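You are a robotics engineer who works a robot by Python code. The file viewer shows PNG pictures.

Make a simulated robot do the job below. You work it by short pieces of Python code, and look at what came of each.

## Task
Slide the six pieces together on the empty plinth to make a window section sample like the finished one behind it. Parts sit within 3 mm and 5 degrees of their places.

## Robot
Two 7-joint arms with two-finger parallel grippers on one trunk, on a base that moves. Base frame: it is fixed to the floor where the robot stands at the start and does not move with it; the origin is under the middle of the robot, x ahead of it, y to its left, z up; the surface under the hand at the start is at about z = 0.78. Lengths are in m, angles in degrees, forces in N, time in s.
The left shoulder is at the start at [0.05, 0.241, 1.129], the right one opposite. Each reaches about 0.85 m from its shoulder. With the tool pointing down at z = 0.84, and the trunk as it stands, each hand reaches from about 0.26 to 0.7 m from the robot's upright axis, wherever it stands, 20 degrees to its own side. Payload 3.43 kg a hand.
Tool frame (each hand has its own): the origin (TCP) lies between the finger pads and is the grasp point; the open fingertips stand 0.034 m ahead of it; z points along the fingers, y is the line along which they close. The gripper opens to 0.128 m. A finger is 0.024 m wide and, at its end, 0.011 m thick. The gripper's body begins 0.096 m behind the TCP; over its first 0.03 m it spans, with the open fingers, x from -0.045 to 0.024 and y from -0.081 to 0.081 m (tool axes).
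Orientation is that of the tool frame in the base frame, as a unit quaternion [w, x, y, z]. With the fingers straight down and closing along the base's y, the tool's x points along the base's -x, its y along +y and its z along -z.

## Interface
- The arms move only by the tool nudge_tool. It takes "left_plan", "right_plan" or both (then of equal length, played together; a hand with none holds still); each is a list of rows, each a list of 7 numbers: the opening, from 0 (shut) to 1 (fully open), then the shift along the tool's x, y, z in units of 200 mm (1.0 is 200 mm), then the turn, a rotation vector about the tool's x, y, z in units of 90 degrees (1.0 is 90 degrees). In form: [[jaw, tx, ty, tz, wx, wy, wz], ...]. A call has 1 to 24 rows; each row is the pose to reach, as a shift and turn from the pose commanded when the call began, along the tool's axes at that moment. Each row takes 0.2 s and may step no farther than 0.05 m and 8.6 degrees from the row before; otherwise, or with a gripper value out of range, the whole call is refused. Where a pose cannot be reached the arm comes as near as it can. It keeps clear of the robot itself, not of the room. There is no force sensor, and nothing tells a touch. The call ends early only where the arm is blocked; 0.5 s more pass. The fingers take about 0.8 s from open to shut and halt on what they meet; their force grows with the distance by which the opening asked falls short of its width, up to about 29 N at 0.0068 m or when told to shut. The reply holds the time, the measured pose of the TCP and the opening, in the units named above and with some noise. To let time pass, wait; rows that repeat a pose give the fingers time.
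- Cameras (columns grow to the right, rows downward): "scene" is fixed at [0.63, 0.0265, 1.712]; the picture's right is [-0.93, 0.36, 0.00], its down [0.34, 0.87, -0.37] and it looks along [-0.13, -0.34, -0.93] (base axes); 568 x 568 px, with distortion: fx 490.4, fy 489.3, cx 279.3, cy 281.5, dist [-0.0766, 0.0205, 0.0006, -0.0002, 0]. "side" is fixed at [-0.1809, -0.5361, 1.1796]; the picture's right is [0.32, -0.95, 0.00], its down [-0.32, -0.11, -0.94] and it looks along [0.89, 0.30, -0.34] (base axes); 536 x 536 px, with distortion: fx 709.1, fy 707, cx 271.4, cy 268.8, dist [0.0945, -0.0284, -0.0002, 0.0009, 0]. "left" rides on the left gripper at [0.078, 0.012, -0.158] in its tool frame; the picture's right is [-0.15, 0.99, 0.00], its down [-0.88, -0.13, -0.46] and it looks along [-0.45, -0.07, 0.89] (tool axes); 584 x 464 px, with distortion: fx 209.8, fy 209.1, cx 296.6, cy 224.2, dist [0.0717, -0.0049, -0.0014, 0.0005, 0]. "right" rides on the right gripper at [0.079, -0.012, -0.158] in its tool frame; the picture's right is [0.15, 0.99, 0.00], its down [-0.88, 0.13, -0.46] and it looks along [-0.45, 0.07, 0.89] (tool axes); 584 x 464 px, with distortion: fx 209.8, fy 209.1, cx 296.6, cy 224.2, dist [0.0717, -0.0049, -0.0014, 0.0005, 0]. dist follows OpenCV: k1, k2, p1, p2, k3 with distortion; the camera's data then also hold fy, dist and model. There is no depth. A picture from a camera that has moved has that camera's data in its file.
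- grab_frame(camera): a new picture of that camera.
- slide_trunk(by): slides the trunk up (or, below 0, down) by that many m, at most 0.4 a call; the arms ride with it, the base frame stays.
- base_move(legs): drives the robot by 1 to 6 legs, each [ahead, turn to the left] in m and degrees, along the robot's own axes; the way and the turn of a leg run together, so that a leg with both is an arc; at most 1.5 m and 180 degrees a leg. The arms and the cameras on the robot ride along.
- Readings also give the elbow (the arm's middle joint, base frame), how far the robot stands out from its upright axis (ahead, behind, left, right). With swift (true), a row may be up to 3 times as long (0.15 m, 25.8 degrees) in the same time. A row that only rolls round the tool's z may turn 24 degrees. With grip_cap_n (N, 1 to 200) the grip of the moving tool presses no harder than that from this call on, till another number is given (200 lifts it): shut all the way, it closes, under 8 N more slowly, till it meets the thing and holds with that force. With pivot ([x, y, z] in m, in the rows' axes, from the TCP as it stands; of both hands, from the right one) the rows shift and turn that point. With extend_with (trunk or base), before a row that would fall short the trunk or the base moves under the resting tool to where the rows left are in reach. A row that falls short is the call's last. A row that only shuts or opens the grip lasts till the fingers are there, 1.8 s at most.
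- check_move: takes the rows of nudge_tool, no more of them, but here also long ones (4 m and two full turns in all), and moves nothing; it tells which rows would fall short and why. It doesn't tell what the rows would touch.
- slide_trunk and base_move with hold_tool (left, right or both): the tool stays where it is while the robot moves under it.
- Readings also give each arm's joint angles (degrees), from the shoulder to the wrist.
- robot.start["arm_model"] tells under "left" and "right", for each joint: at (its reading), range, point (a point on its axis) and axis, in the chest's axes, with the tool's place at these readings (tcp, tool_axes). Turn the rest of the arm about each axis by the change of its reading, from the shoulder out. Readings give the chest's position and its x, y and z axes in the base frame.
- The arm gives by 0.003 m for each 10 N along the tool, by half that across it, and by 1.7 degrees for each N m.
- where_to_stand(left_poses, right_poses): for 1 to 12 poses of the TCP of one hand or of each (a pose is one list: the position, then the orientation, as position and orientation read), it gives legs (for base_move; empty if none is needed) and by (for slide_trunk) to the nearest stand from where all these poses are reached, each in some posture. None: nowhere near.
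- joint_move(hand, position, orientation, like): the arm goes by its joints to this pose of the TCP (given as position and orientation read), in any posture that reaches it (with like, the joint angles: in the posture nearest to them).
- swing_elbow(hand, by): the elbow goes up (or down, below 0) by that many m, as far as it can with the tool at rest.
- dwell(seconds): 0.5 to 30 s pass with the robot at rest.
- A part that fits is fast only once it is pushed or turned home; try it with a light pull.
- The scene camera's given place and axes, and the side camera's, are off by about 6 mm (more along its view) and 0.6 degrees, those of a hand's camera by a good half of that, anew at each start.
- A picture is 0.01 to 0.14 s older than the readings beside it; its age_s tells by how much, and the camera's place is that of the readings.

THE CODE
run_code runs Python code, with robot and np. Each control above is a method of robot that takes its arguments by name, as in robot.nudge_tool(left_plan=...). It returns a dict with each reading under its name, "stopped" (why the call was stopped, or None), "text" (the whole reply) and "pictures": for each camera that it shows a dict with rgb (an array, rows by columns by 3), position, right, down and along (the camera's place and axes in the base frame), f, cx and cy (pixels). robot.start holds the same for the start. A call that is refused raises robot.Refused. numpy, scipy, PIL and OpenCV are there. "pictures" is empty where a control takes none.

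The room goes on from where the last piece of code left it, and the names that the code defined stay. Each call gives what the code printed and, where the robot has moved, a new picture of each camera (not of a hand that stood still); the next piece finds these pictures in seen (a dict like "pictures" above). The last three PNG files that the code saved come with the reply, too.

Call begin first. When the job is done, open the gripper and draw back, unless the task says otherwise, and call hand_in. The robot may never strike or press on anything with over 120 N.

Request:
begin()

```text
The code runs in /workdir/runs/start0.
time: 0.0
left_position: [0.4408, -0.0187, 1.0343]
left_orientation: [0.0, -0.001, 1.0, 0.001]
left_width: 0.1282
left_joint angles: [101.0, 6.8, -78.2, 81.0, 99.1, -104.4, 76.6]
left_elbow: [0.3587, 0.2608, 1.1935]
right_position: [0.3097, -0.4773, 1.1242]
right_orientation: [0.0, 0.0, 1.0, 0.0]
right_width: 0.128
right_joint angles: [14.7, 109.6, 12.6, 100.6, 115.6, -112.3, 15.3]
right_elbow: [0.0409, -0.5322, 1.2391]
trunk travel left (down, up): [-0.3, 0.101]
robot x, y, heading: [-0.0049, 0.0014, 0.0]
stands out: [0.485, 0.28, 0.32, 0.596]
chest position: [0.0002, -0.0001, 1.1296]
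chest axes: [[1.0, 0.0, 0.0], [0.0, 1.0, 0.0], [0.0, 0.0, 1.0]]
at 0 s; pictures: scene, right, left, side
```

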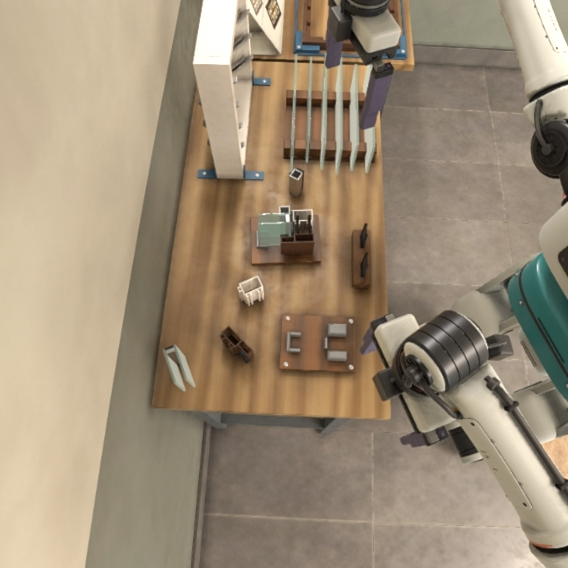

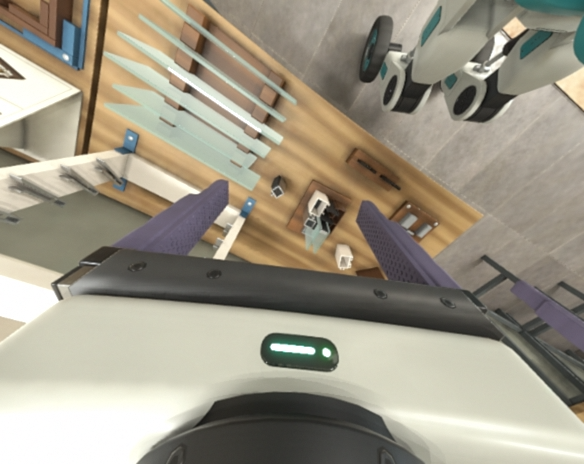

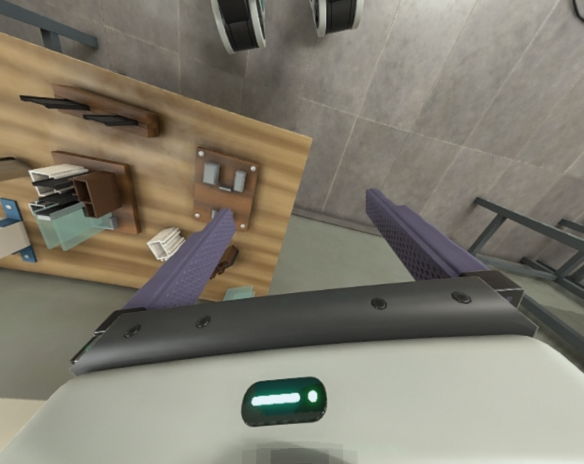

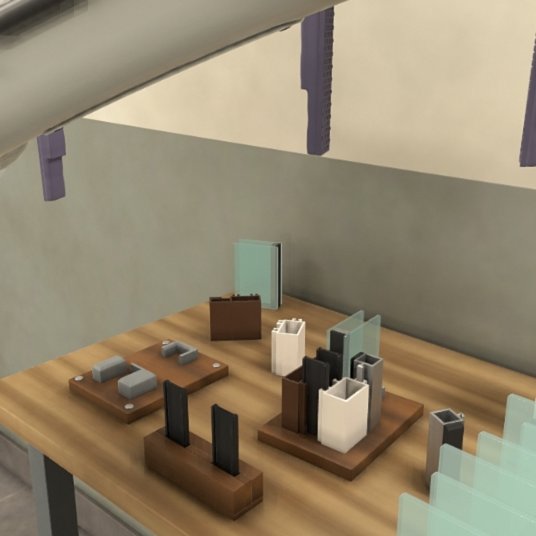

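```python
from PIL import Image
import json
print(robot.start.keys())
P=robot.start['pictures']
for k,v in P.items():
    print(k,{a:(b if a!='rgb' else b.shape) for a,b in v.items()})
def crop(img,box,s,name):
    im=Image.fromarray(img).crop(box); im=im.resize((im.width*s,im.height*s),Image.LANCZOS); im.save(name)
crop(P['scene']['rgb'],(150,150,400,420),4,'a.png')
crop(P['side']['rgb'],(40,220,500,536),3,'b.png')
crop(P['left']['rgb'],(0,60,320,320),4,'c.png')
print(robot.start['arm_model'])
print(robot.start['text'])
```

```text
dict_keys(['stopped', 'text', 'time', 'left_position', 'left_orientation', 'left_width', 'left_joint angles', 'left_elbow', 'right_position', 'right_orientation', 'right_width', 'right_joint angles', 'right_elbow', 'trunk travel left (down, up)', 'robot x, y, heading', 'stands out', 'chest position', 'chest axes', 'pictures', 'arm_model'])
scene {'position': array([0.63  , 0.0265, 1.712 ]), 'right': array([-0.933 ,  0.3599,  0.    ]), 'down': array([ 0.335 ,  0.8684, -0.3656]), 'along': array([-0.1316, -0.3411, -0.9308]), 'f': 490.4, 'cx': 279.3, 'cy': 281.5, 'fy': 489.3, 'dist': array([-0.0766,  0.0205,  0.0006, -0.0002,  0.    ]), 'model': 'radial', 'age_s': 0.051, 'rgb': (568, 568, 3)}
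right {'position': array([ 0.232 , -0.4889,  1.2811]), 'right': array([-1.463e-01,  9.893e-01,  9.000e-04]), 'down': array([0.8803, 0.1297, 0.4563]), 'along': array([ 0.4513,  0.0676, -0.8898]), 'f': 209.8, 'cx': 296.6, 'cy': 224.2, 'fy': 209.1, 'dist': array([ 0.0717, -0.0049, -0.0014,  0.0005,  0.    ]), 'model': 'radial', 'age_s': 0.048, 'rgb': (464, 584, 3)}
left {'position': array([ 0.362 , -0.0064,  1.1929]), 'right': array([0.1448, 0.9895, 0.0015]), 'down': array([ 0.8807, -0.1296,  0.4557]), 'along': array([ 0.4511, -0.0647, -0.8901]), 'f': 209.8, 'cx': 296.6, 'cy': 224.2, 'fy': 209.1, 'dist': array([ 0.0717, -0.0049, -0.0014,  0.0005,  0.    ]), 'model': 'radial', 'age_s': 0.029, 'rgb': (464, 584, 3)}
side {'position': array([-0.1809, -0.5361,  1.1796]), 'right': array([ 0.3153, -0.949 ,  0.    ]), 'down': array([-0.3182, -0.1057, -0.9421]), 'along': array([ 0.8941,  0.297 , -0.3353]), 'f': 709.1, 'cx': 271.4, 'cy': 268.8, 'fy': 707.0, 'dist': array([ 0.0945, -0.0284, -0.0002,  0.0009,  0.    ]), 'model': 'radial', 'age_s': 0.1, 'rgb': (536, 536, 3)}
{'left': {'at': [101.04, 6.75, -78.21, 81.0, 99.09, -104.44, 76.64], 'range': [[-66.0, 170.0], [-23.0, 147.0], [-147.0, 147.0], [2.0, 144.0], [-164.0, 164.0], [-115.0, 115.0], [-172.0, 172.0]], 'point': [[0.05, 0.1767, 0.0], [0.05, 0.2411, 0.0], [0.1406, 0.2521, 0.0177], [0.3536, 0.2582, 0.0634], [0.3943, 0.1731, 0.0904], [0.4403, -0.019, 0.1414], [0.4403, -0.019, 0.0864]], 'axis': [[0.0, -1.0, 0.0], [-0.1916, 0.0, 0.9815], [-0.9747, -0.1176, -0.1902], [0.2111, -0.2029, -0.9562], [-0.2254, 0.9418, -0.2496], [-0.9725, -0.2328, -0.0001], [-0.0002, 0.0003, 1.0]], 'slides': [False, False, False, False, False, False, False], 'tcp': [0.4403, -0.0191, -0.0946], 'tool_axes': [[-1.0, -0.0018, -0.0002], [-0.0018, 1.0, -0.0003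], [0.0002, -0.0003, -1.0]]}, 'right': {'at': [14.7, 109.55, 12.59, 100.55, 115.63, -112.3, 15.33], 'range': [[-66.0, 170.0], [-23.0, 147.0], [-147.0, 147.0], [2.0, 144.0], [-164.0, 164.0], [-115.0, 115.0], [-172.0, 172.0]], 'point': [[0.05, -0.1768, 0.0], [0.05, -0.2412, 0.0], [0.0421, -0.3288, 0.0301], [0.0415, -0.5318, 0.1093], [0.1288, -0.5266, 0.1537], [0.3108, -0.4768, 0.2311], [0.3108, -0.4768, 0.1761]], 'axis': [[0.0, -1.0, 0.0], [-0.9673, 0.0, -0.2538], [-0.0849, -0.9423, 0.3237], [-0.4442, 0.3266, 0.8343], [0.8924, 0.2443, 0.3795], [0.2641, -0.9645, -0.0003], [0.0, 0.0003, -1.0]], 'slides': [False, False, False, False, False, False, False], 'tcp': [0.3108, -0.4767, -0.0049], 'tool_axes': [[-1.0, 0.0003, 0.0], [0.0003, 1.0, 0.0003], [0.0, 0.0003, -1.0]]}}
time: 0.0
left_position: [0.4408, -0.0187, 1.0343]
left_orientation: [0.0, -0.001, 1.0, 0.001]
left_width: 0.1282
left_joint angles: [101.0, 6.8, -78.2, 81.0, 99.1, -104.4, 76.6]
left_elbow: [0.3587, 0.2608, 1.1935]
right_position: [0.3097, -0.4773, 1.1242]
right_orientation: [0.0, 0.0, 1.0, 0.0]
right_width: 0.128
right_joint angles: [14.7, 109.6, 12.6, 100.6, 115.6, -112.3, 15.3]
right_elbow: [0.0409, -0.5322, 1.2391]
trunk travel left (down, up): [-0.3, 0.101]
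robot x, y, heading: [-0.0049, 0.0014, 0.0]
stands out: [0.485, 0.28, 0.32, 0.596]
chest position: [0.0002, -0.0001, 1.1296]
chest axes: [[1.0, 0.0, 0.0], [0.0, 1.0, 0.0], [0.0, 0.0, 1.0]]
at 0 s; pictures: a.png, b.png, c.png
```

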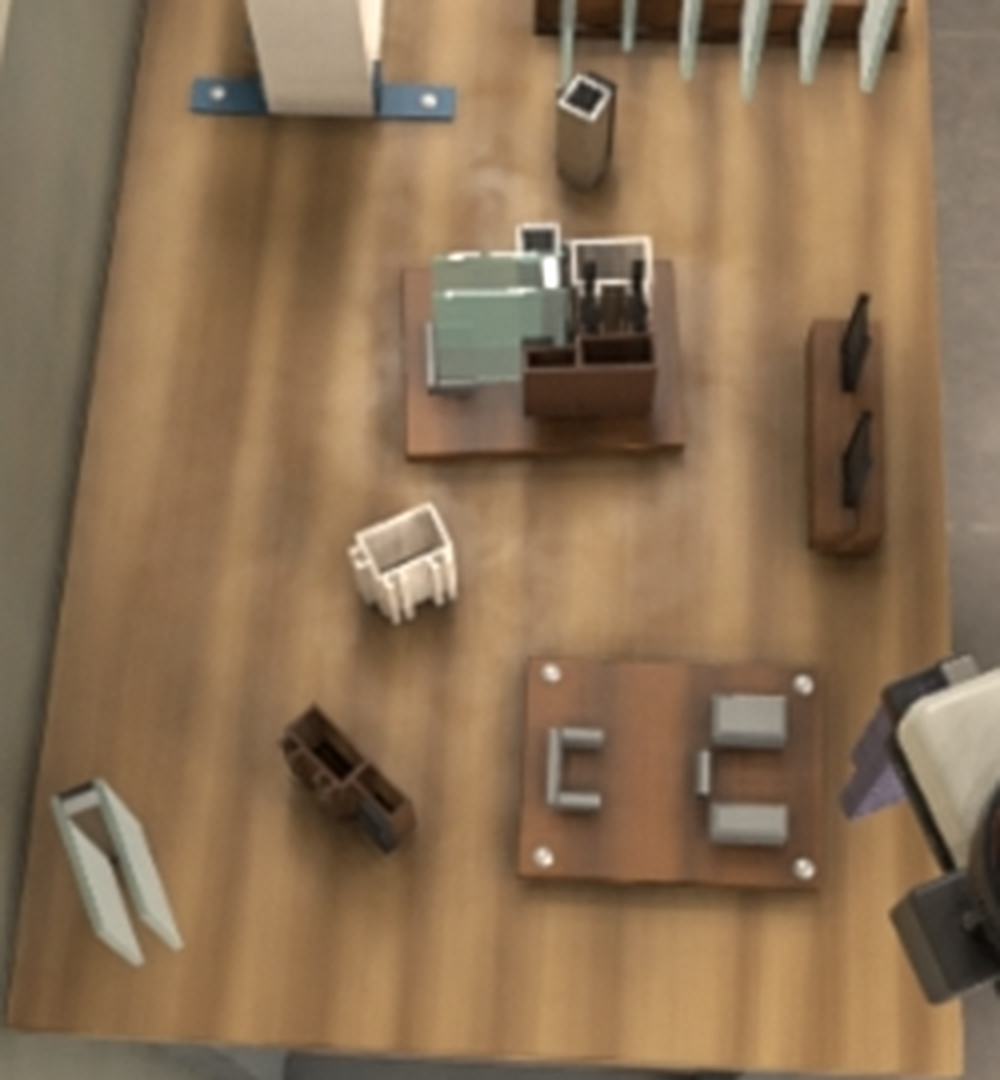

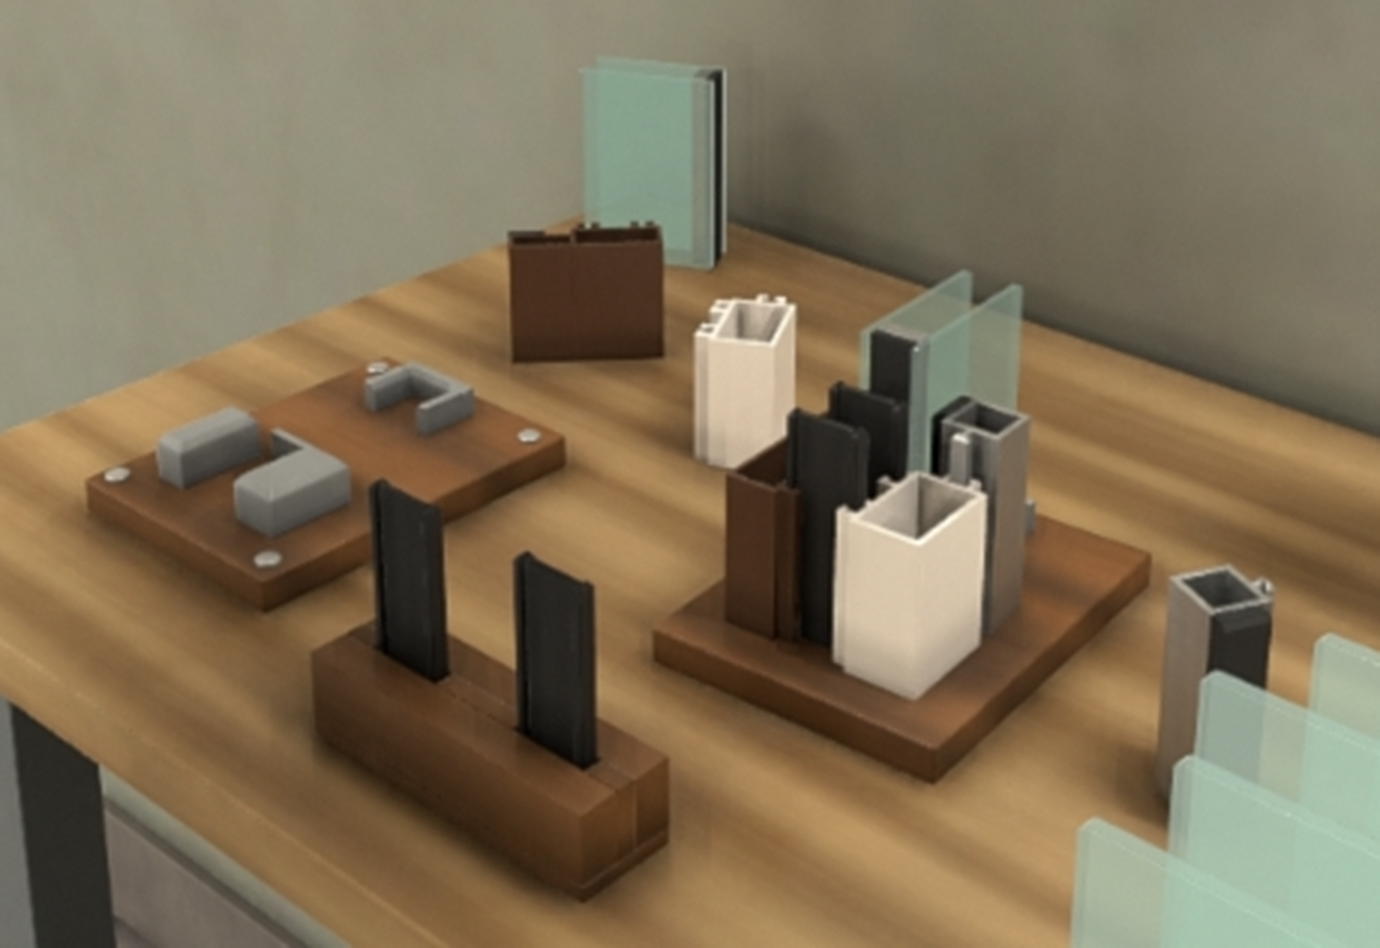

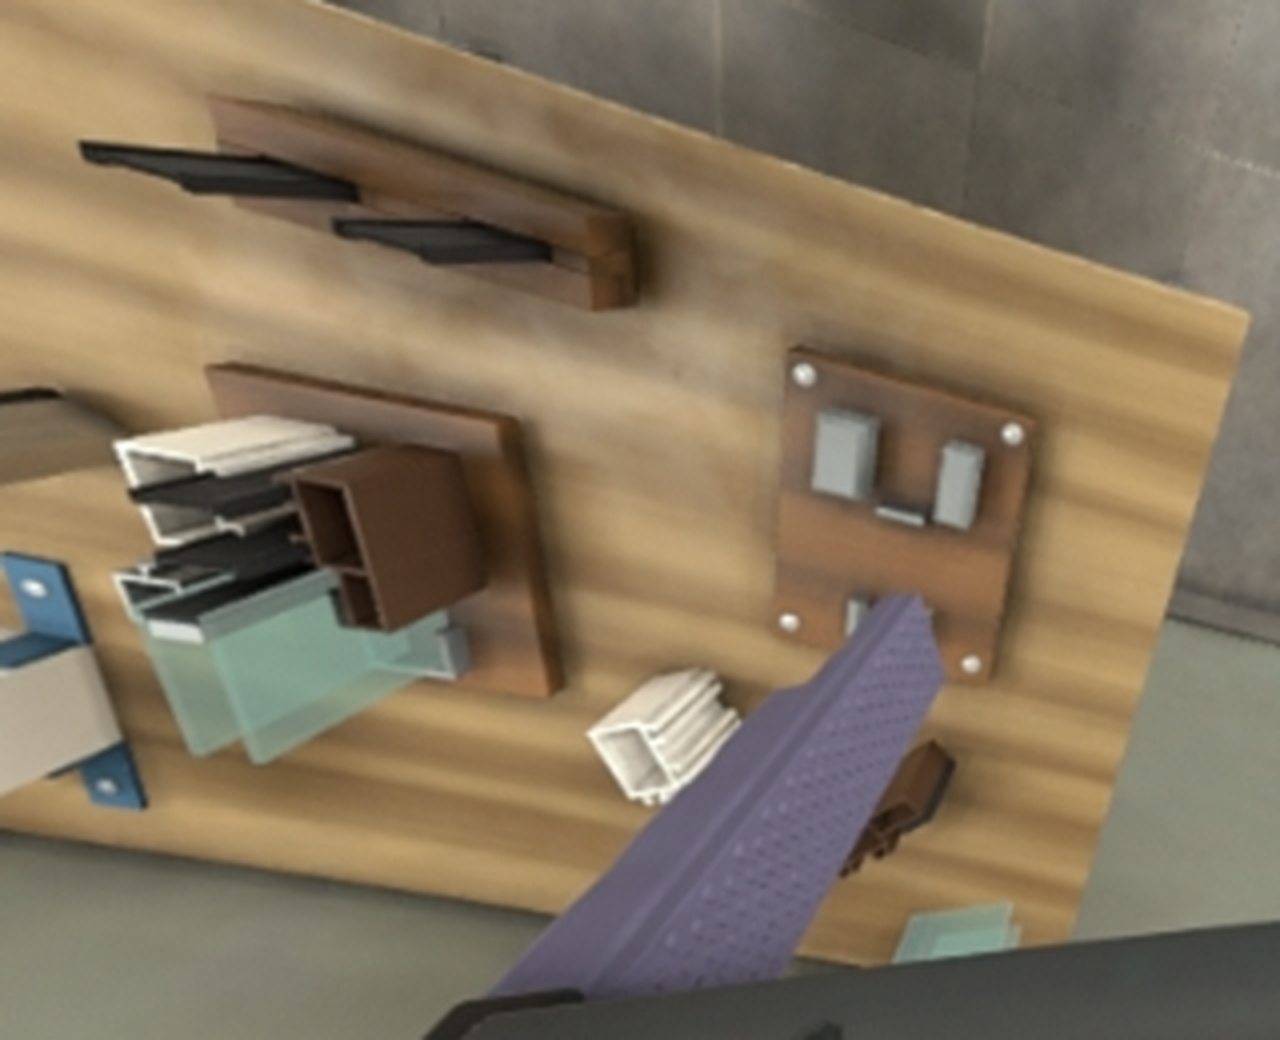

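```python
import time, cv2, pickle
from scipy.spatial.transform import Rotation as Rot
from scipy.optimize import least_squares
def camR(c): return np.array([c['right'],c['down'],c['along']]).T  # cam->base
def Kof(c): return np.array([[c['f'],0,c['cx']],[0,c['fy'],c['cy']],[0,0,1.]])
def proj(c,X):
    X=np.atleast_2d(np.array(X,float)); p=(X-c['position'])@camR(c)
    x=p[:,0]/p[:,2]; y=p[:,1]/p[:,2]; k1,k2,p1,p2,k3=c['dist']; r2=x*x+y*y
    s=1+k1*r2+k2*r2*r2+k3*r2**3
    xd=x*s+2*p1*x*y+p2*(r2+2*x*x); yd=y*s+p1*(r2+2*y*y)+2*p2*x*y
    return np.stack([c['f']*xd+c['cx'],c['fy']*yd+c['cy']],1)
def ray(c,uv):
    uv=np.array(uv,float).reshape(-1,1,2)
    n=cv2.undistortPointsIter(uv,Kof(c),np.array(c['dist'],float),None,None,(3,100,1e-10)).reshape(-1,2)
    d=np.c_[n,np.ones(len(n))]@camR(c).T
    return d/np.linalg.norm(d,axis=1,keepdims=True)
def onz(c,uv,z):
    d=ray(c,uv); t=(z-c['position'][2])/d[:,2]
    return c['position']+d*t[:,None]
def tri(obs):
    A=np.zeros((3,3));b=np.zeros(3)
    for c,uv in obs:
        d=ray(c,uv)[0]; M=np.eye(3)-np.outer(d,d); A+=M; b+=M@c['position']
    X=np.linalg.solve(A,b)
    return X,[np.round(proj(c,X)[0]-uv,1) for c,uv in obs]
np.set_printoptions(precision=4,suppress=True,linewidth=160)
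S,D,L=P['scene'],P['side'],P['left']
a=lambda x,y:(150+x/4-.375,150+y/4-.375)
b=lambda x,y:(40+x/3-.33,220+y/3-.33)
c=lambda x,y:(x/4-.375,60+y/4-.375)
for n,pa,pb,pc in [('scr near-right',(804,684),(267,559),(805,374)),('near-left',(804,868),(117,474),(1012,434)),('far-right',(551,673),(528,436),(789,622)),('far-left',(543,857),(377,369),(971,663))]:
    print(n,tri([(S,a(*pa)),(D,b(*pb)),(L,c(*pc))]))
for n,p,z in [('white top',(403,540),.84),('brown top',(345,765),.84),('glass top',(80,790),.87),('bead top',(587,95),.85),('strip1',(862,315),.87),('strip2',(865,430),.87),('ref corner',(683,445),.795),('ref corner',(408,457),.795),('ref corner',(403,268),.795),('table corner',(962,1072),.78),('table corner',(10,1028),.78),('table',(932,0),.78)]:
    print(n,onz(S,a(*p),z))
```

```text
scr near-right (array([ 0.3986, -0.1847,  0.7903]), [array([-0. , -0.4]), array([-0.2, -0. ]), array([0.5, 0.1])])
near-left (array([ 0.4363, -0.1003,  0.7907]), [array([-0.1,  0. ]), array([-0.1, -0. ]), array([-0.1, -0. ])])
far-right (array([ 0.5134, -0.2355,  0.791 ]), [array([-0.7, -0.7]), array([-0.4, -0.6]), array([ 0.6, -0.7])])
far-left (array([ 0.5506, -0.151 ,  0.7904]), [array([-0.7, -0.3]), array([-0.5, -0.4]), array([ 0. , -0.5])])
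white top [[ 0.5605 -0.3069  0.84  ]]
brown top [[ 0.6227 -0.2127  0.84  ]]
glass top [[ 0.7359 -0.2355  0.87  ]]
bead top [[ 0.388  -0.5023  0.85  ]]
strip1 [[ 0.3163 -0.3256  0.87  ]]
strip2 [[ 0.3407 -0.2695  0.87  ]]
ref corner [[ 0.4057 -0.3217  0.795 ]]
ref corner [[ 0.5391 -0.3659  0.795 ]]
ref corner [[ 0.5043 -0.47    0.795 ]]
table corner [[0.4042 0.0128 0.78  ]]
table corner [[ 0.811  -0.1655  0.78  ]]
table [[ 0.1578 -0.535   0.78  ]]
at 0 s; pictures: none, as the robot has not moved
```

```python
for i in range(6):
    r=robot.grab_frame(camera='right')
    if i==0: print(r.keys()); print(r['text'])
    p=r['pictures']['right']
    print(r.get('time'),r.get('right_position'),r.get('right_orientation'),p['position'],p['along'],p['right'],p['age_s'])
for i in range(6):
    r=robot.dwell(seconds=0.5)
    print(r['time'],r['right_position'],r['right_orientation'],r['right_width'],r['right_joint angles'],r['robot x, y, heading'],r['chest position'])
print(r['text'])
```

```text
dict_keys(['stopped', 'text', 'taken', 'pictures'])
taken
None None None [ 0.232  -0.4889  1.2811] [ 0.4513  0.0676 -0.8898] [-0.1463  0.9893  0.0009] 0.048
None None None [ 0.232  -0.4889  1.2811] [ 0.4513  0.0676 -0.8898] [-0.1463  0.9893  0.0009] 0.048
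None None None [ 0.232  -0.4889  1.2811] [ 0.4513  0.0676 -0.8898] [-0.1463  0.9893  0.0009] 0.048
None None None [ 0.232  -0.4889  1.2811] [ 0.4513  0.0676 -0.8898] [-0.1463  0.9893  0.0009] 0.048
None None None [ 0.232  -0.4889  1.2811] [ 0.4513  0.0676 -0.8898] [-0.1463  0.9893  0.0009] 0.048
None None None [ 0.232  -0.4889  1.2811] [ 0.4513  0.0676 -0.8898] [-0.1463  0.9893  0.0009] 0.048
0.5 [0.3097, -0.4773, 1.1242] [0.0, 0.0, 1.0, 0.0] 0.128 [14.7, 109.6, 12.6, 100.6, 115.6, -112.3, 15.3] [-0.0049, 0.0014, 0.0] [0.0002, -0.0001, 1.1297]
1.0 [0.3097, -0.4773, 1.1242] [0.0, 0.0, 1.0, 0.0] 0.128 [14.7, 109.6, 12.6, 100.6, 115.6, -112.3, 15.3] [-0.0049, 0.0014, 0.0] [0.0002, -0.0001, 1.1297]
1.5 [0.3097, -0.4773, 1.1242] [0.0, 0.0, 1.0, 0.0] 0.128 [14.7, 109.6, 12.6, 100.6, 115.6, -112.3, 15.3] [-0.0049, 0.0014, 0.0] [0.0002, -0.0001, 1.1297]
2.0 [0.3097, -0.4773, 1.1242] [0.0, 0.0, 1.0, 0.0] 0.128 [14.7, 109.6, 12.6, 100.6, 115.6, -112.3, 15.3] [-0.0049, 0.0014, 0.0] [0.0002, -0.0001, 1.1297]
2.5 [0.3097, -0.4773, 1.1242] [0.0, 0.0, 1.0, 0.0] 0.128 [14.7, 109.6, 12.6, 100.6, 115.6, -112.3, 15.3] [-0.0049, 0.0014, 0.0] [0.0002, -0.0001, 1.1297]
3.1 [0.3097, -0.4773, 1.1242] [0.0, 0.0, 1.0, 0.0] 0.128 [14.7, 109.6, 12.6, 100.6, 115.6, -112.3, 15.3] [-0.0049, 0.0014, 0.0] [0.0002, -0.0001, 1.1297]
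time: 3.1
left_position: [0.4408, -0.0186, 1.0343]
left_orientation: [0.0, -0.001, 1.0, 0.001]
left_width: 0.1282
left_joint angles: [101.0, 6.8, -78.2, 81.0, 99.1, -104.4, 76.6]
left_elbow: [0.3587, 0.2608, 1.1935]
right_position: [0.3097, -0.4773, 1.1242]
right_orientation: [0.0, 0.0, 1.0, 0.0]
right_width: 0.128
right_joint angles: [14.7, 109.6, 12.6, 100.6, 115.6, -112.3, 15.3]
right_elbow: [0.0425, -0.5327, 1.2363]
trunk travel left (down, up): [-0.3, 0.101]
robot x, y, heading: [-0.0049, 0.0014, 0.0]
stands out: [0.485, 0.28, 0.32, 0.596]
chest position: [0.0002, -0.0001, 1.1297]
chest axes: [[1.0, 0.0, 0.0], [0.0, 1.0, 0.0], [0.0, 0.0, 1.0]]
at 3 s; pictures: scene, side
```

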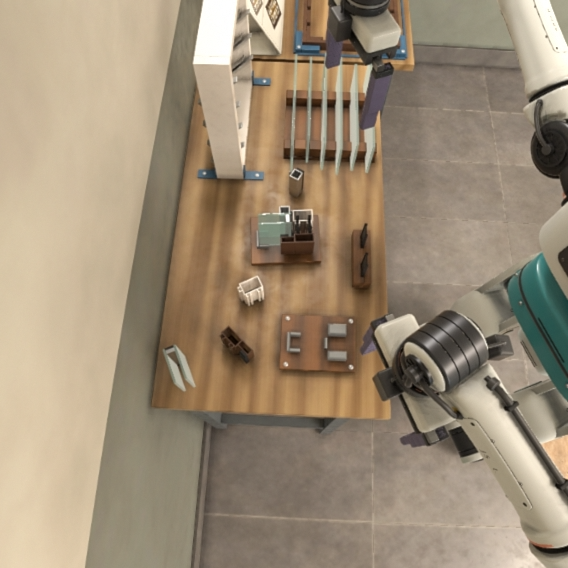

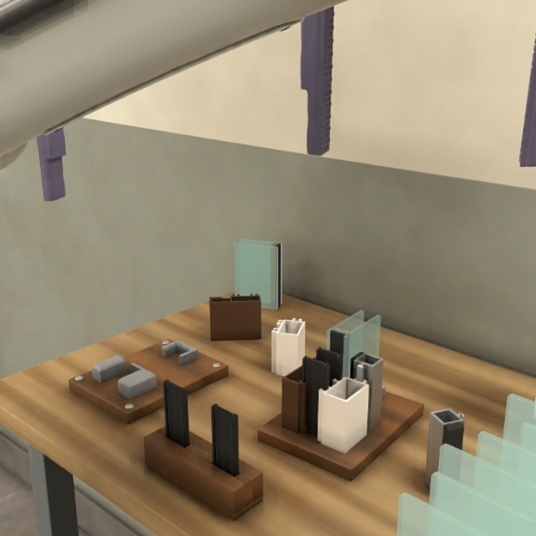

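```python
Rr=P['right']
print('wheels R',onz(Rr,[(375,50),(400,92),(470,97),(400,112),(480,122)],0.08))
print('wheels L',onz(L,[(240,50),(335,32)],0.08))
print('leg foot scene',onz(S,[(325,432),(218,427)],0.0))
crop(P['scene']['rgb'],(140,370,440,470),4,'a.png')
crop(P['right']['rgb'],(300,0,584,300),3,'b.png')
def Rdown(yaw,tilt=0,roll=0):
    # yaw about z (deg); tilt>0: fingers point away from camera side (toward -x tool)
    R0=np.diag([-1.,1,-1])
    return Rot.from_euler('z',yaw,degrees=True).as_matrix()@R0@Rot.from_euler('y',-tilt,degrees=True).as_matrix()@Rot.from_euler('x',roll,degrees=True).as_matrix()
def quat(R):
    q=Rot.from_matrix(R).as_quat(); return [float(q[3]),float(q[0]),float(q[1]),float(q[2])]
def Rq(q): return Rot.from_quat([q[1],q[2],q[3],q[0]]).as_matrix()
print(Rdown(0,20))
poses=[[0.73,-0.22,0.86]+quat(Rdown(90)),[0.73,-0.22,0.95]+quat(Rdown(90)),[0.475,-0.168,0.85]+quat(Rdown(-24)),[0.475,-0.168,0.96]+quat(Rdown(-24)),[0.32,-0.32,0.86]+quat(Rdown(66)),[0.388,-0.5,0.85]+quat(Rdown(0))]
print(robot.where_to_stand(right_poses=poses)['text'])
print(robot.where_to_stand(left_poses=poses[:4])['text'])
```

```text
wheels R [[-0.0522 -0.1855  0.08  ]
 [ 0.0766 -0.0187  0.08  ]
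 [ 0.0605  0.3067  0.08  ]
 [ 0.1535  0.0136  0.08  ]
 [ 0.1519  0.4099  0.08  ]]
wheels L [[ 0.1091 -0.199   0.08  ]
 [ 0.1114  0.1832  0.08  ]]
leg foot scene [[ 0.4407 -0.0362  0.    ]
 [ 0.7719 -0.1814  0.    ]]
[[-0.9397  0.      0.342 ]
 [ 0.      1.      0.    ]
 [-0.342   0.     -0.9397]]
legs: [[0.0, 45.0], [0.2121, 0.0], [0.0, -30.0]]
by: 0.0
legs: [[0.0, -45.0], [0.1061, 0.0], [0.0, -15.0]]
by: 0.0
at 3 s; pictures: scene, side, a.png, b.png
```

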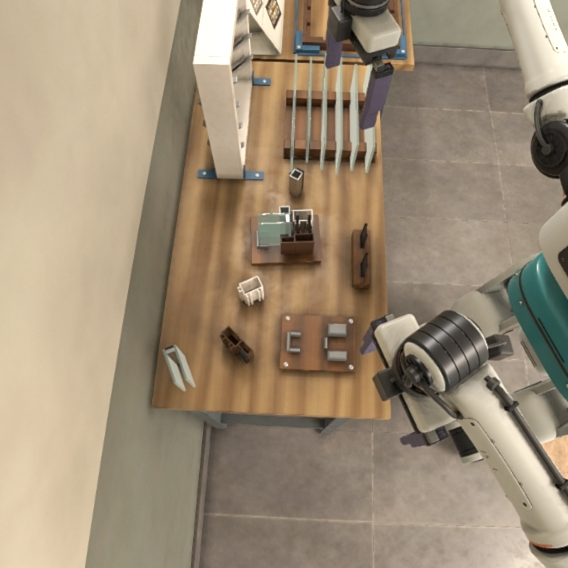

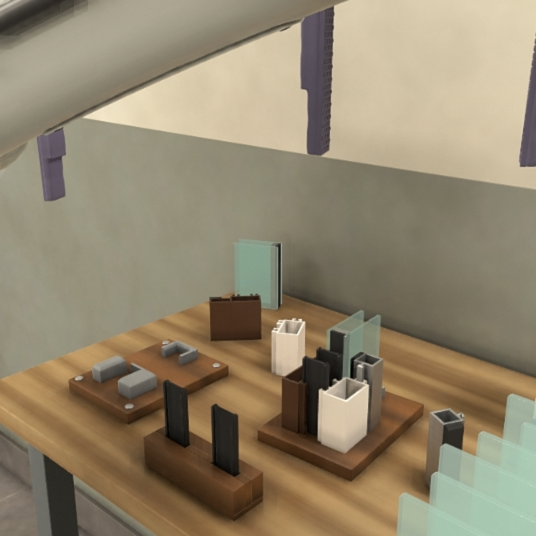

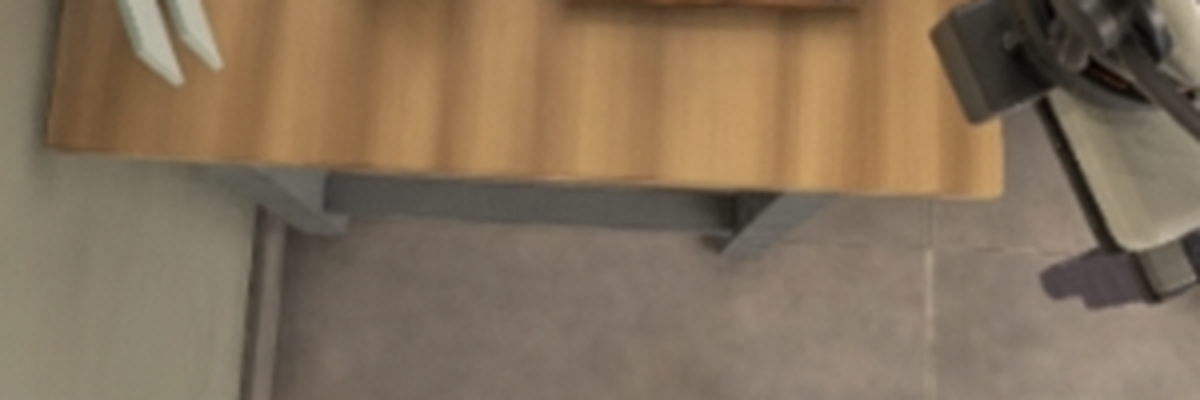

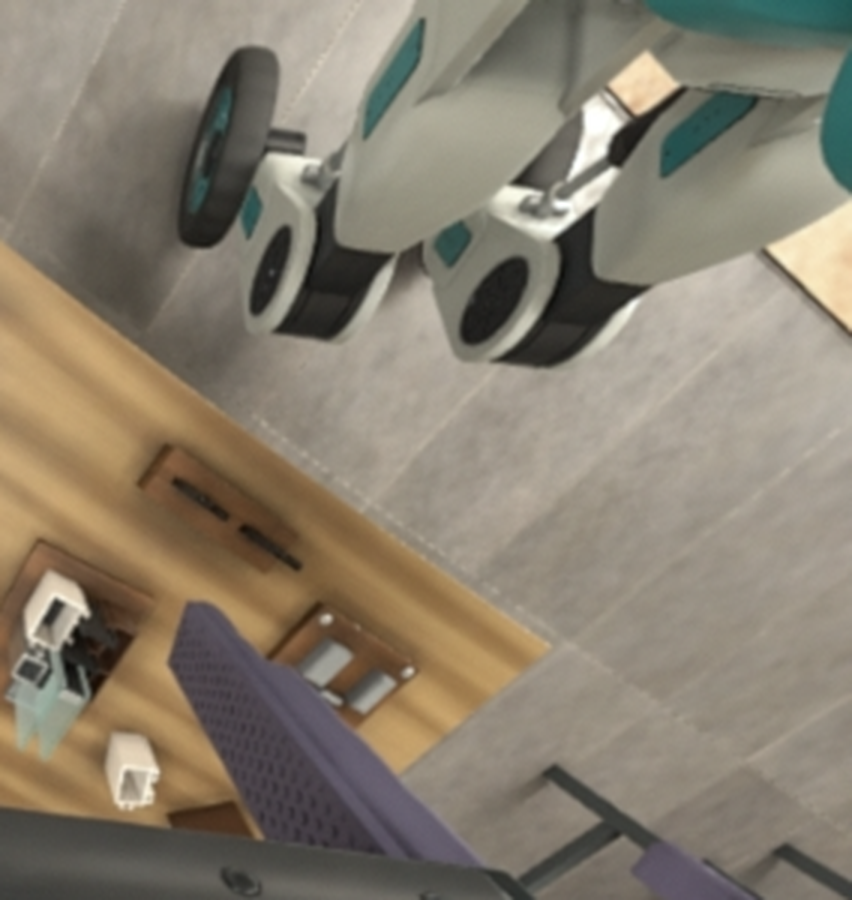

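```python
CMD={'left':[np.array(robot.start['left_position']),Rq(robot.start['left_orientation'])],'right':[np.array(robot.start['right_position']),Rq(robot.start['right_orientation'])]}
JAW={'left':1.0,'right':1.0}
LAST={'r':robot.start}
SHOTS=[]
def rows_for(hand,way,step=0.04,astep=7.5,jaw=None):
    p0,R0=CMD[hand]; rows=[]; poses=[]; pp,Rp=p0,R0
    j=JAW[hand] if jaw is None else jaw
    for p,R in way:
        p=np.array(p,float)
        rv=Rot.from_matrix(Rp.T@R).as_rotvec()
        n=max(1,int(np.ceil(max(np.linalg.norm(p-pp)/step,np.degrees(np.linalg.norm(rv))/astep)-1e-9)))
        for i in range(1,n+1):
            poses.append((pp+(p-pp)*i/n,Rp@Rot.from_rotvec(rv*i/n).as_matrix()))
        pp,Rp=p,R
    return poses,j
def mkrows(hand,poses,j):
    p0,R0=CMD[hand]
    return [[float(j)]+[float(x) for x in R0.T@(p-p0)/0.2]+[float(x) for x in Rot.from_matrix(R0.T@R).as_rotvec()/(np.pi/2)] for p,R in poses]
def meas(hand,r=None):
    r=r or LAST['r']; return np.array(r[hand+'_position']),Rq(r[hand+'_orientation'])
def report(hand):
    p,R=meas(hand); pc,Rc=CMD[hand]
    print(hand,'t',LAST['r']['time'],'pos',p,'err mm',np.round((p-pc)*1e3,1),'rot err',np.round(np.degrees(Rot.from_matrix(R@Rc.T).as_rotvec()),2),'w',LAST['r'][hand+'_width'],'q',LAST['r'][hand+'_joint angles'])
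def go(hand,way,step=0.04,astep=7.5,jaw=None,quiet=False,**kw):
    poses,j=rows_for(hand,way,step,astep,jaw)
    while poses:
        n=min(24,len(poses))
        R0=CMD[hand][1]
        for k in range(n):
            if np.degrees(np.linalg.norm(Rot.from_matrix(R0.T@poses[k][1]).as_rotvec()))>100: n=k;break
        ch,poses=poses[:n],poses[n:]
        r=robot.nudge_tool(**{hand+'_plan':mkrows(hand,ch,j)},**kw)
        LAST['r']=r; JAW[hand]=j; CMD[hand]=[ch[-1][0].copy(),ch[-1][1].copy()]
        if r['stopped'] or 'short' in r['text']:
            print('STOP',r['stopped'],r['text']); report(hand); CMD[hand]=list(meas(hand)); raise RuntimeError('stopped')
    if not quiet: report(hand)
    return r
def check(hand,way):
    poses,j=rows_for(hand,way,0.1,30)
    return robot.check_move(**{hand+'_plan':mkrows(hand,poses,j)})['text']
def snap(cam,tag=''):
    c=dict(robot.grab_frame(camera=cam)['pictures'][cam]); c['cam']=cam; c['tag']=tag
    if cam in CMD:
        c['cmd']=(CMD[cam][0].copy(),CMD[cam][1].copy()); c['meas']=meas(cam); c['w']=LAST['r'][cam+'_width']
    SHOTS.append(c); c['id']=len(SHOTS)-1
    return c
YAW=-23.9
U=np.array([np.cos(np.radians(YAW)),np.sin(np.radians(YAW)),0]); V=np.array([-U[1],U[0],0]); Z=np.array([0,0,1.])
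O=np.array([0.4747,-0.1679,0])
def T(u,v,z): return O+U*u+V*v+Z*z
def toT(X): X=np.array(X)-O; return np.stack([X@U,X@V,X@Z],-1)
print(check('left',[([0.36,0.2,1.06],Rdown(0))]))
print(check('right',[(T(0.12,-0.215,1.05),Rdown(YAW)),(T(0.12,-0.215,0.96),Rdown(YAW))]))
```

```text
every row is in reach
every row is in reach
at 3 s; pictures: scene, side
```

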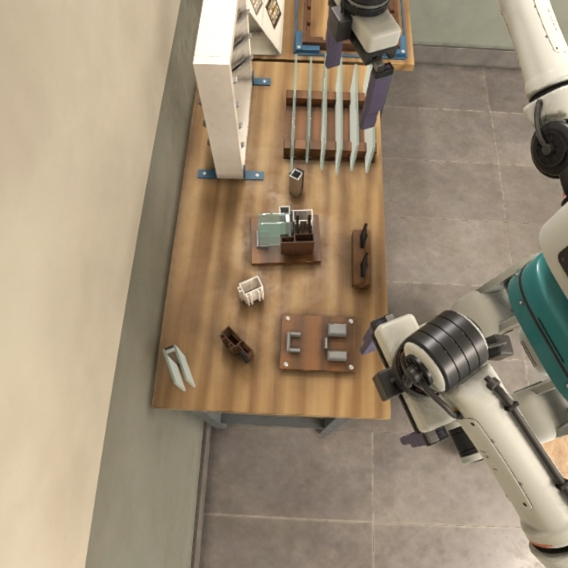

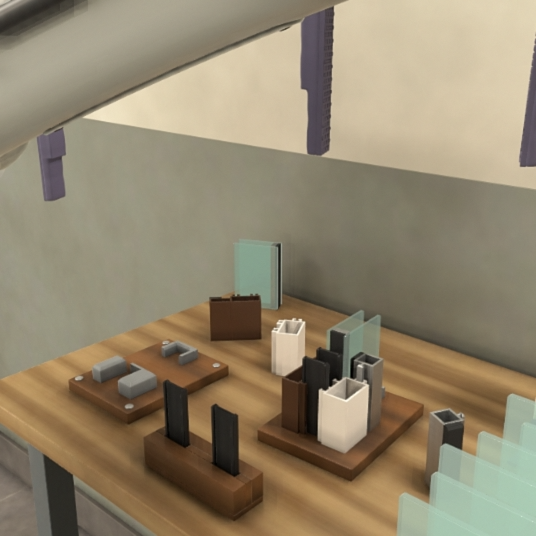

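```python
print('rack foot',toT(onz(S,[(216,178),(243,178),(198,174),(263,176)],0.78)))
print('panes',toT(onz(S,[(291,168),(321,168),(338,174),(367,172)],0.79)))
print('rack top', [toT(onz(S,[(195,62),(231,62)],z)) for z in (1.0,1.05,1.1,1.15)])
for n,pa,pb in [('ref glass far top R',(435,257),(1020,286)),('ref glass far top L',(437,292),(970,271)),('white corner',(651,238),(919,541)),('bead',(587,95),(1222,588))]:
    X,e=tri([(S,a(*pa)),(D,b(*pb))]); print(n,toT(X),e)
print('wall', toT(onz(S,[(153,407),(186,150)],0.78)))
```

```text
rack foot [[ 0.2349 -0.3673  0.78  ]
 [ 0.1744 -0.37    0.78  ]
 [ 0.2765 -0.3762  0.78  ]
 [ 0.13   -0.3774  0.78  ]]
panes [[ 0.0682 -0.395   0.79  ]
 [ 0.0012 -0.3984  0.79  ]
 [-0.0368 -0.3845  0.79  ]
 [-0.1016 -0.3934  0.79  ]]
rack top [array([[ 0.2622, -0.4876,  1.    ],
       [ 0.1924, -0.4903,  1.    ]]), array([[ 0.2482, -0.4365,  1.05  ],
       [ 0.1833, -0.4389,  1.05  ]]), array([[ 0.2342, -0.3854,  1.1   ],
       [ 0.1743, -0.3876,  1.1   ]]), array([[ 0.2203, -0.3342,  1.15  ],
       [ 0.1652, -0.3363,  1.15  ]])]
ref glass far top R [ 0.1283 -0.2248  0.8842] [array([-1. , -1.4]), array([-2.9,  1.2])]
ref glass far top L [ 0.1261 -0.2053  0.8851] [array([-1. , -1.3]), array([-2.8,  1.2])]
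white corner [ 0.0224 -0.2626  0.8441] [array([-0.8, -0.9]), array([-2.4,  0.8])]
bead [ 0.0576 -0.3457  0.8462] [array([-0.7, -0.9]), array([-2.6,  1. ])]
wall [[ 0.3048  0.1391  0.78  ]
 [ 0.3118 -0.4405  0.78  ]]
at 3 s; pictures: none, as the robot has not moved
```

```python
go('left',[([0.36,0.2,1.06],Rdown(0))])
go('right',[(T(0.10,-0.215,1.05),Rdown(YAW)),(T(0.10,-0.215,0.95),Rdown(YAW))])
c=snap('right','ref1')
def zoom(c,X,half=60,s=8,name='a.png',gamma=1.0):
    u,v=proj(c,X)[0]; x0,y0=int(round(u))-half,int(round(v))-half
    img=(255*(c['rgb']/255.)**gamma).astype(np.uint8)
    im=Image.fromarray(img).crop((x0,y0,x0+2*half,y0+2*half)).resize((2*half*s,2*half*s),Image.BICUBIC); im.save(name)
    print(name,'shot',c['id'],'origin',x0,y0,'scale',s); return x0,y0,s
zoom(c,T(0.06,-0.22,0.84),70,7,'a.png',0.7)
```

```text
left t 4.7 pos [0.3604 0.2004 1.0583] err mm [ 0.4  0.4 -1.7] rot err [-0.23 -0.11  0.11] w 0.1282 q [111.3, 50.5, -82.1, 117.1, 113.8, -104.6, 70.8]
right t 6.8 pos [ 0.48   -0.4042  0.9511] err mm [1.  0.8 1.1] rot err [-0.06  0.25  0.25] w 0.128 q [-39.7, 132.7, 22.9, 88.7, 124.6, -69.2, 39.0]
a.png shot 0 origin 228 81 scale 7
at 7 s; pictures: scene, right, left, side, a.png
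```

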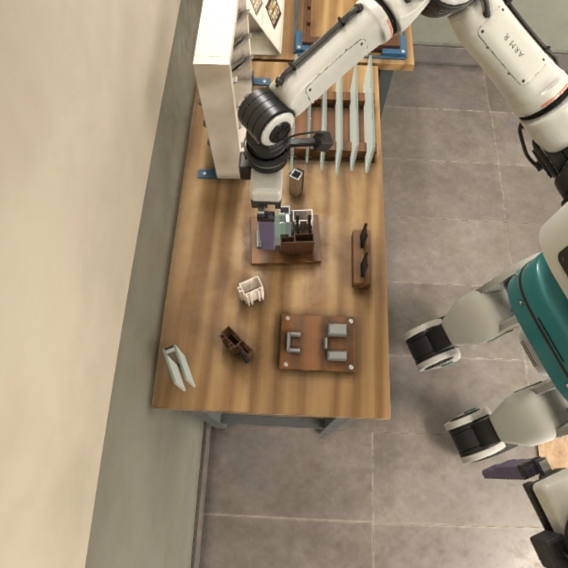

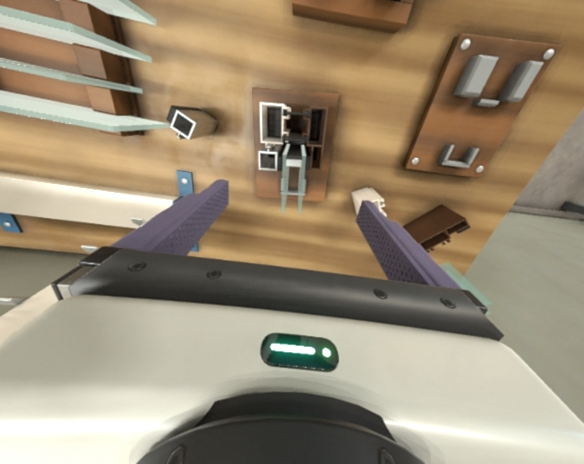

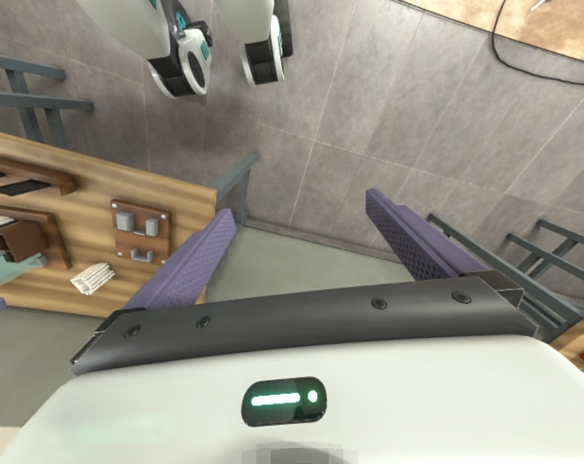

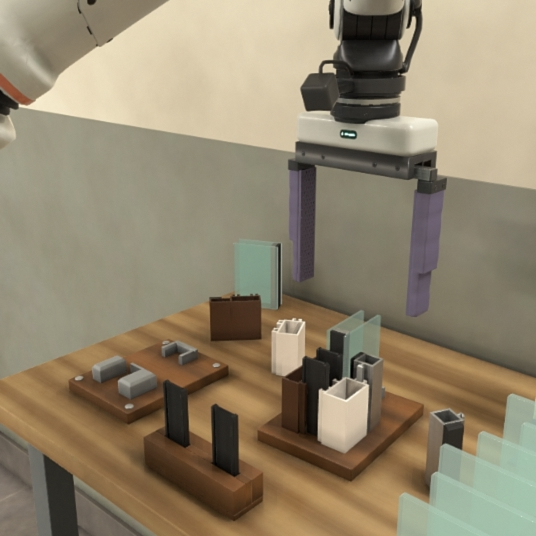

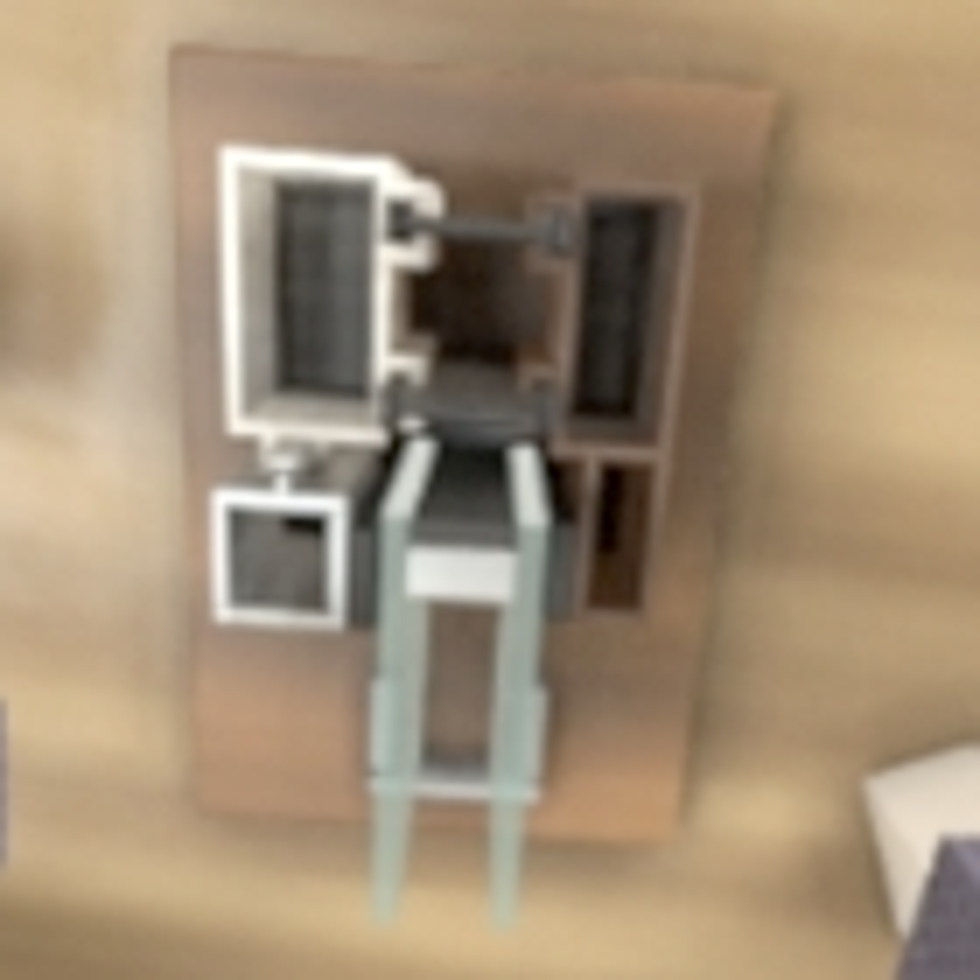

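```python
print(LAST['r']['right_elbow'],toT(LAST['r']['right_elbow']))
go('right',[(T(0.11,-0.222,0.93),Rdown(YAW)),(T(0.11,-0.222,0.875),Rdown(YAW))],step=0.02)
c=snap('right','ref2'); zoom(c,T(0.06,-0.222,0.84),75,7,'a.png',0.7)
print(toT(LAST['r']['right_elbow']))
go('right',[(T(0.135,-0.222,0.875),Rdown(YAW))],step=0.02)
c=snap('right','ref3'); zoom(c,T(0.06,-0.222,0.84),75,7,'b.png',0.7)
print(toT(LAST['r']['right_elbow']))
```

```text
[0.2027, -0.4646, 1.2833] [-0.1285 -0.3815  1.2833]
right t 8.2 pos [ 0.4846 -0.4159  0.8767] err mm [-0.7 -0.5  1.7] rot err [0.14 0.09 0.13] w 0.128 q [-49.8, 131.9, 22.6, 87.2, 121.8, -60.2, 38.4]
a.png shot 1 origin 231 79 scale 7
[-0.1088 -0.377   1.2514]
right t 9.0 pos [ 0.5086 -0.4252  0.8738] err mm [ 0.4  0.4 -1.2] rot err [0.02 0.11 0.25] w 0.128 q [-54.7, 134.0, 25.6, 79.1, 124.6, -62.1, 34.0]
b.png shot 2 origin 235 47 scale 7
[-0.0948 -0.3609  1.2432]
at 9 s; pictures: scene, right, side, a.png, b.png
```

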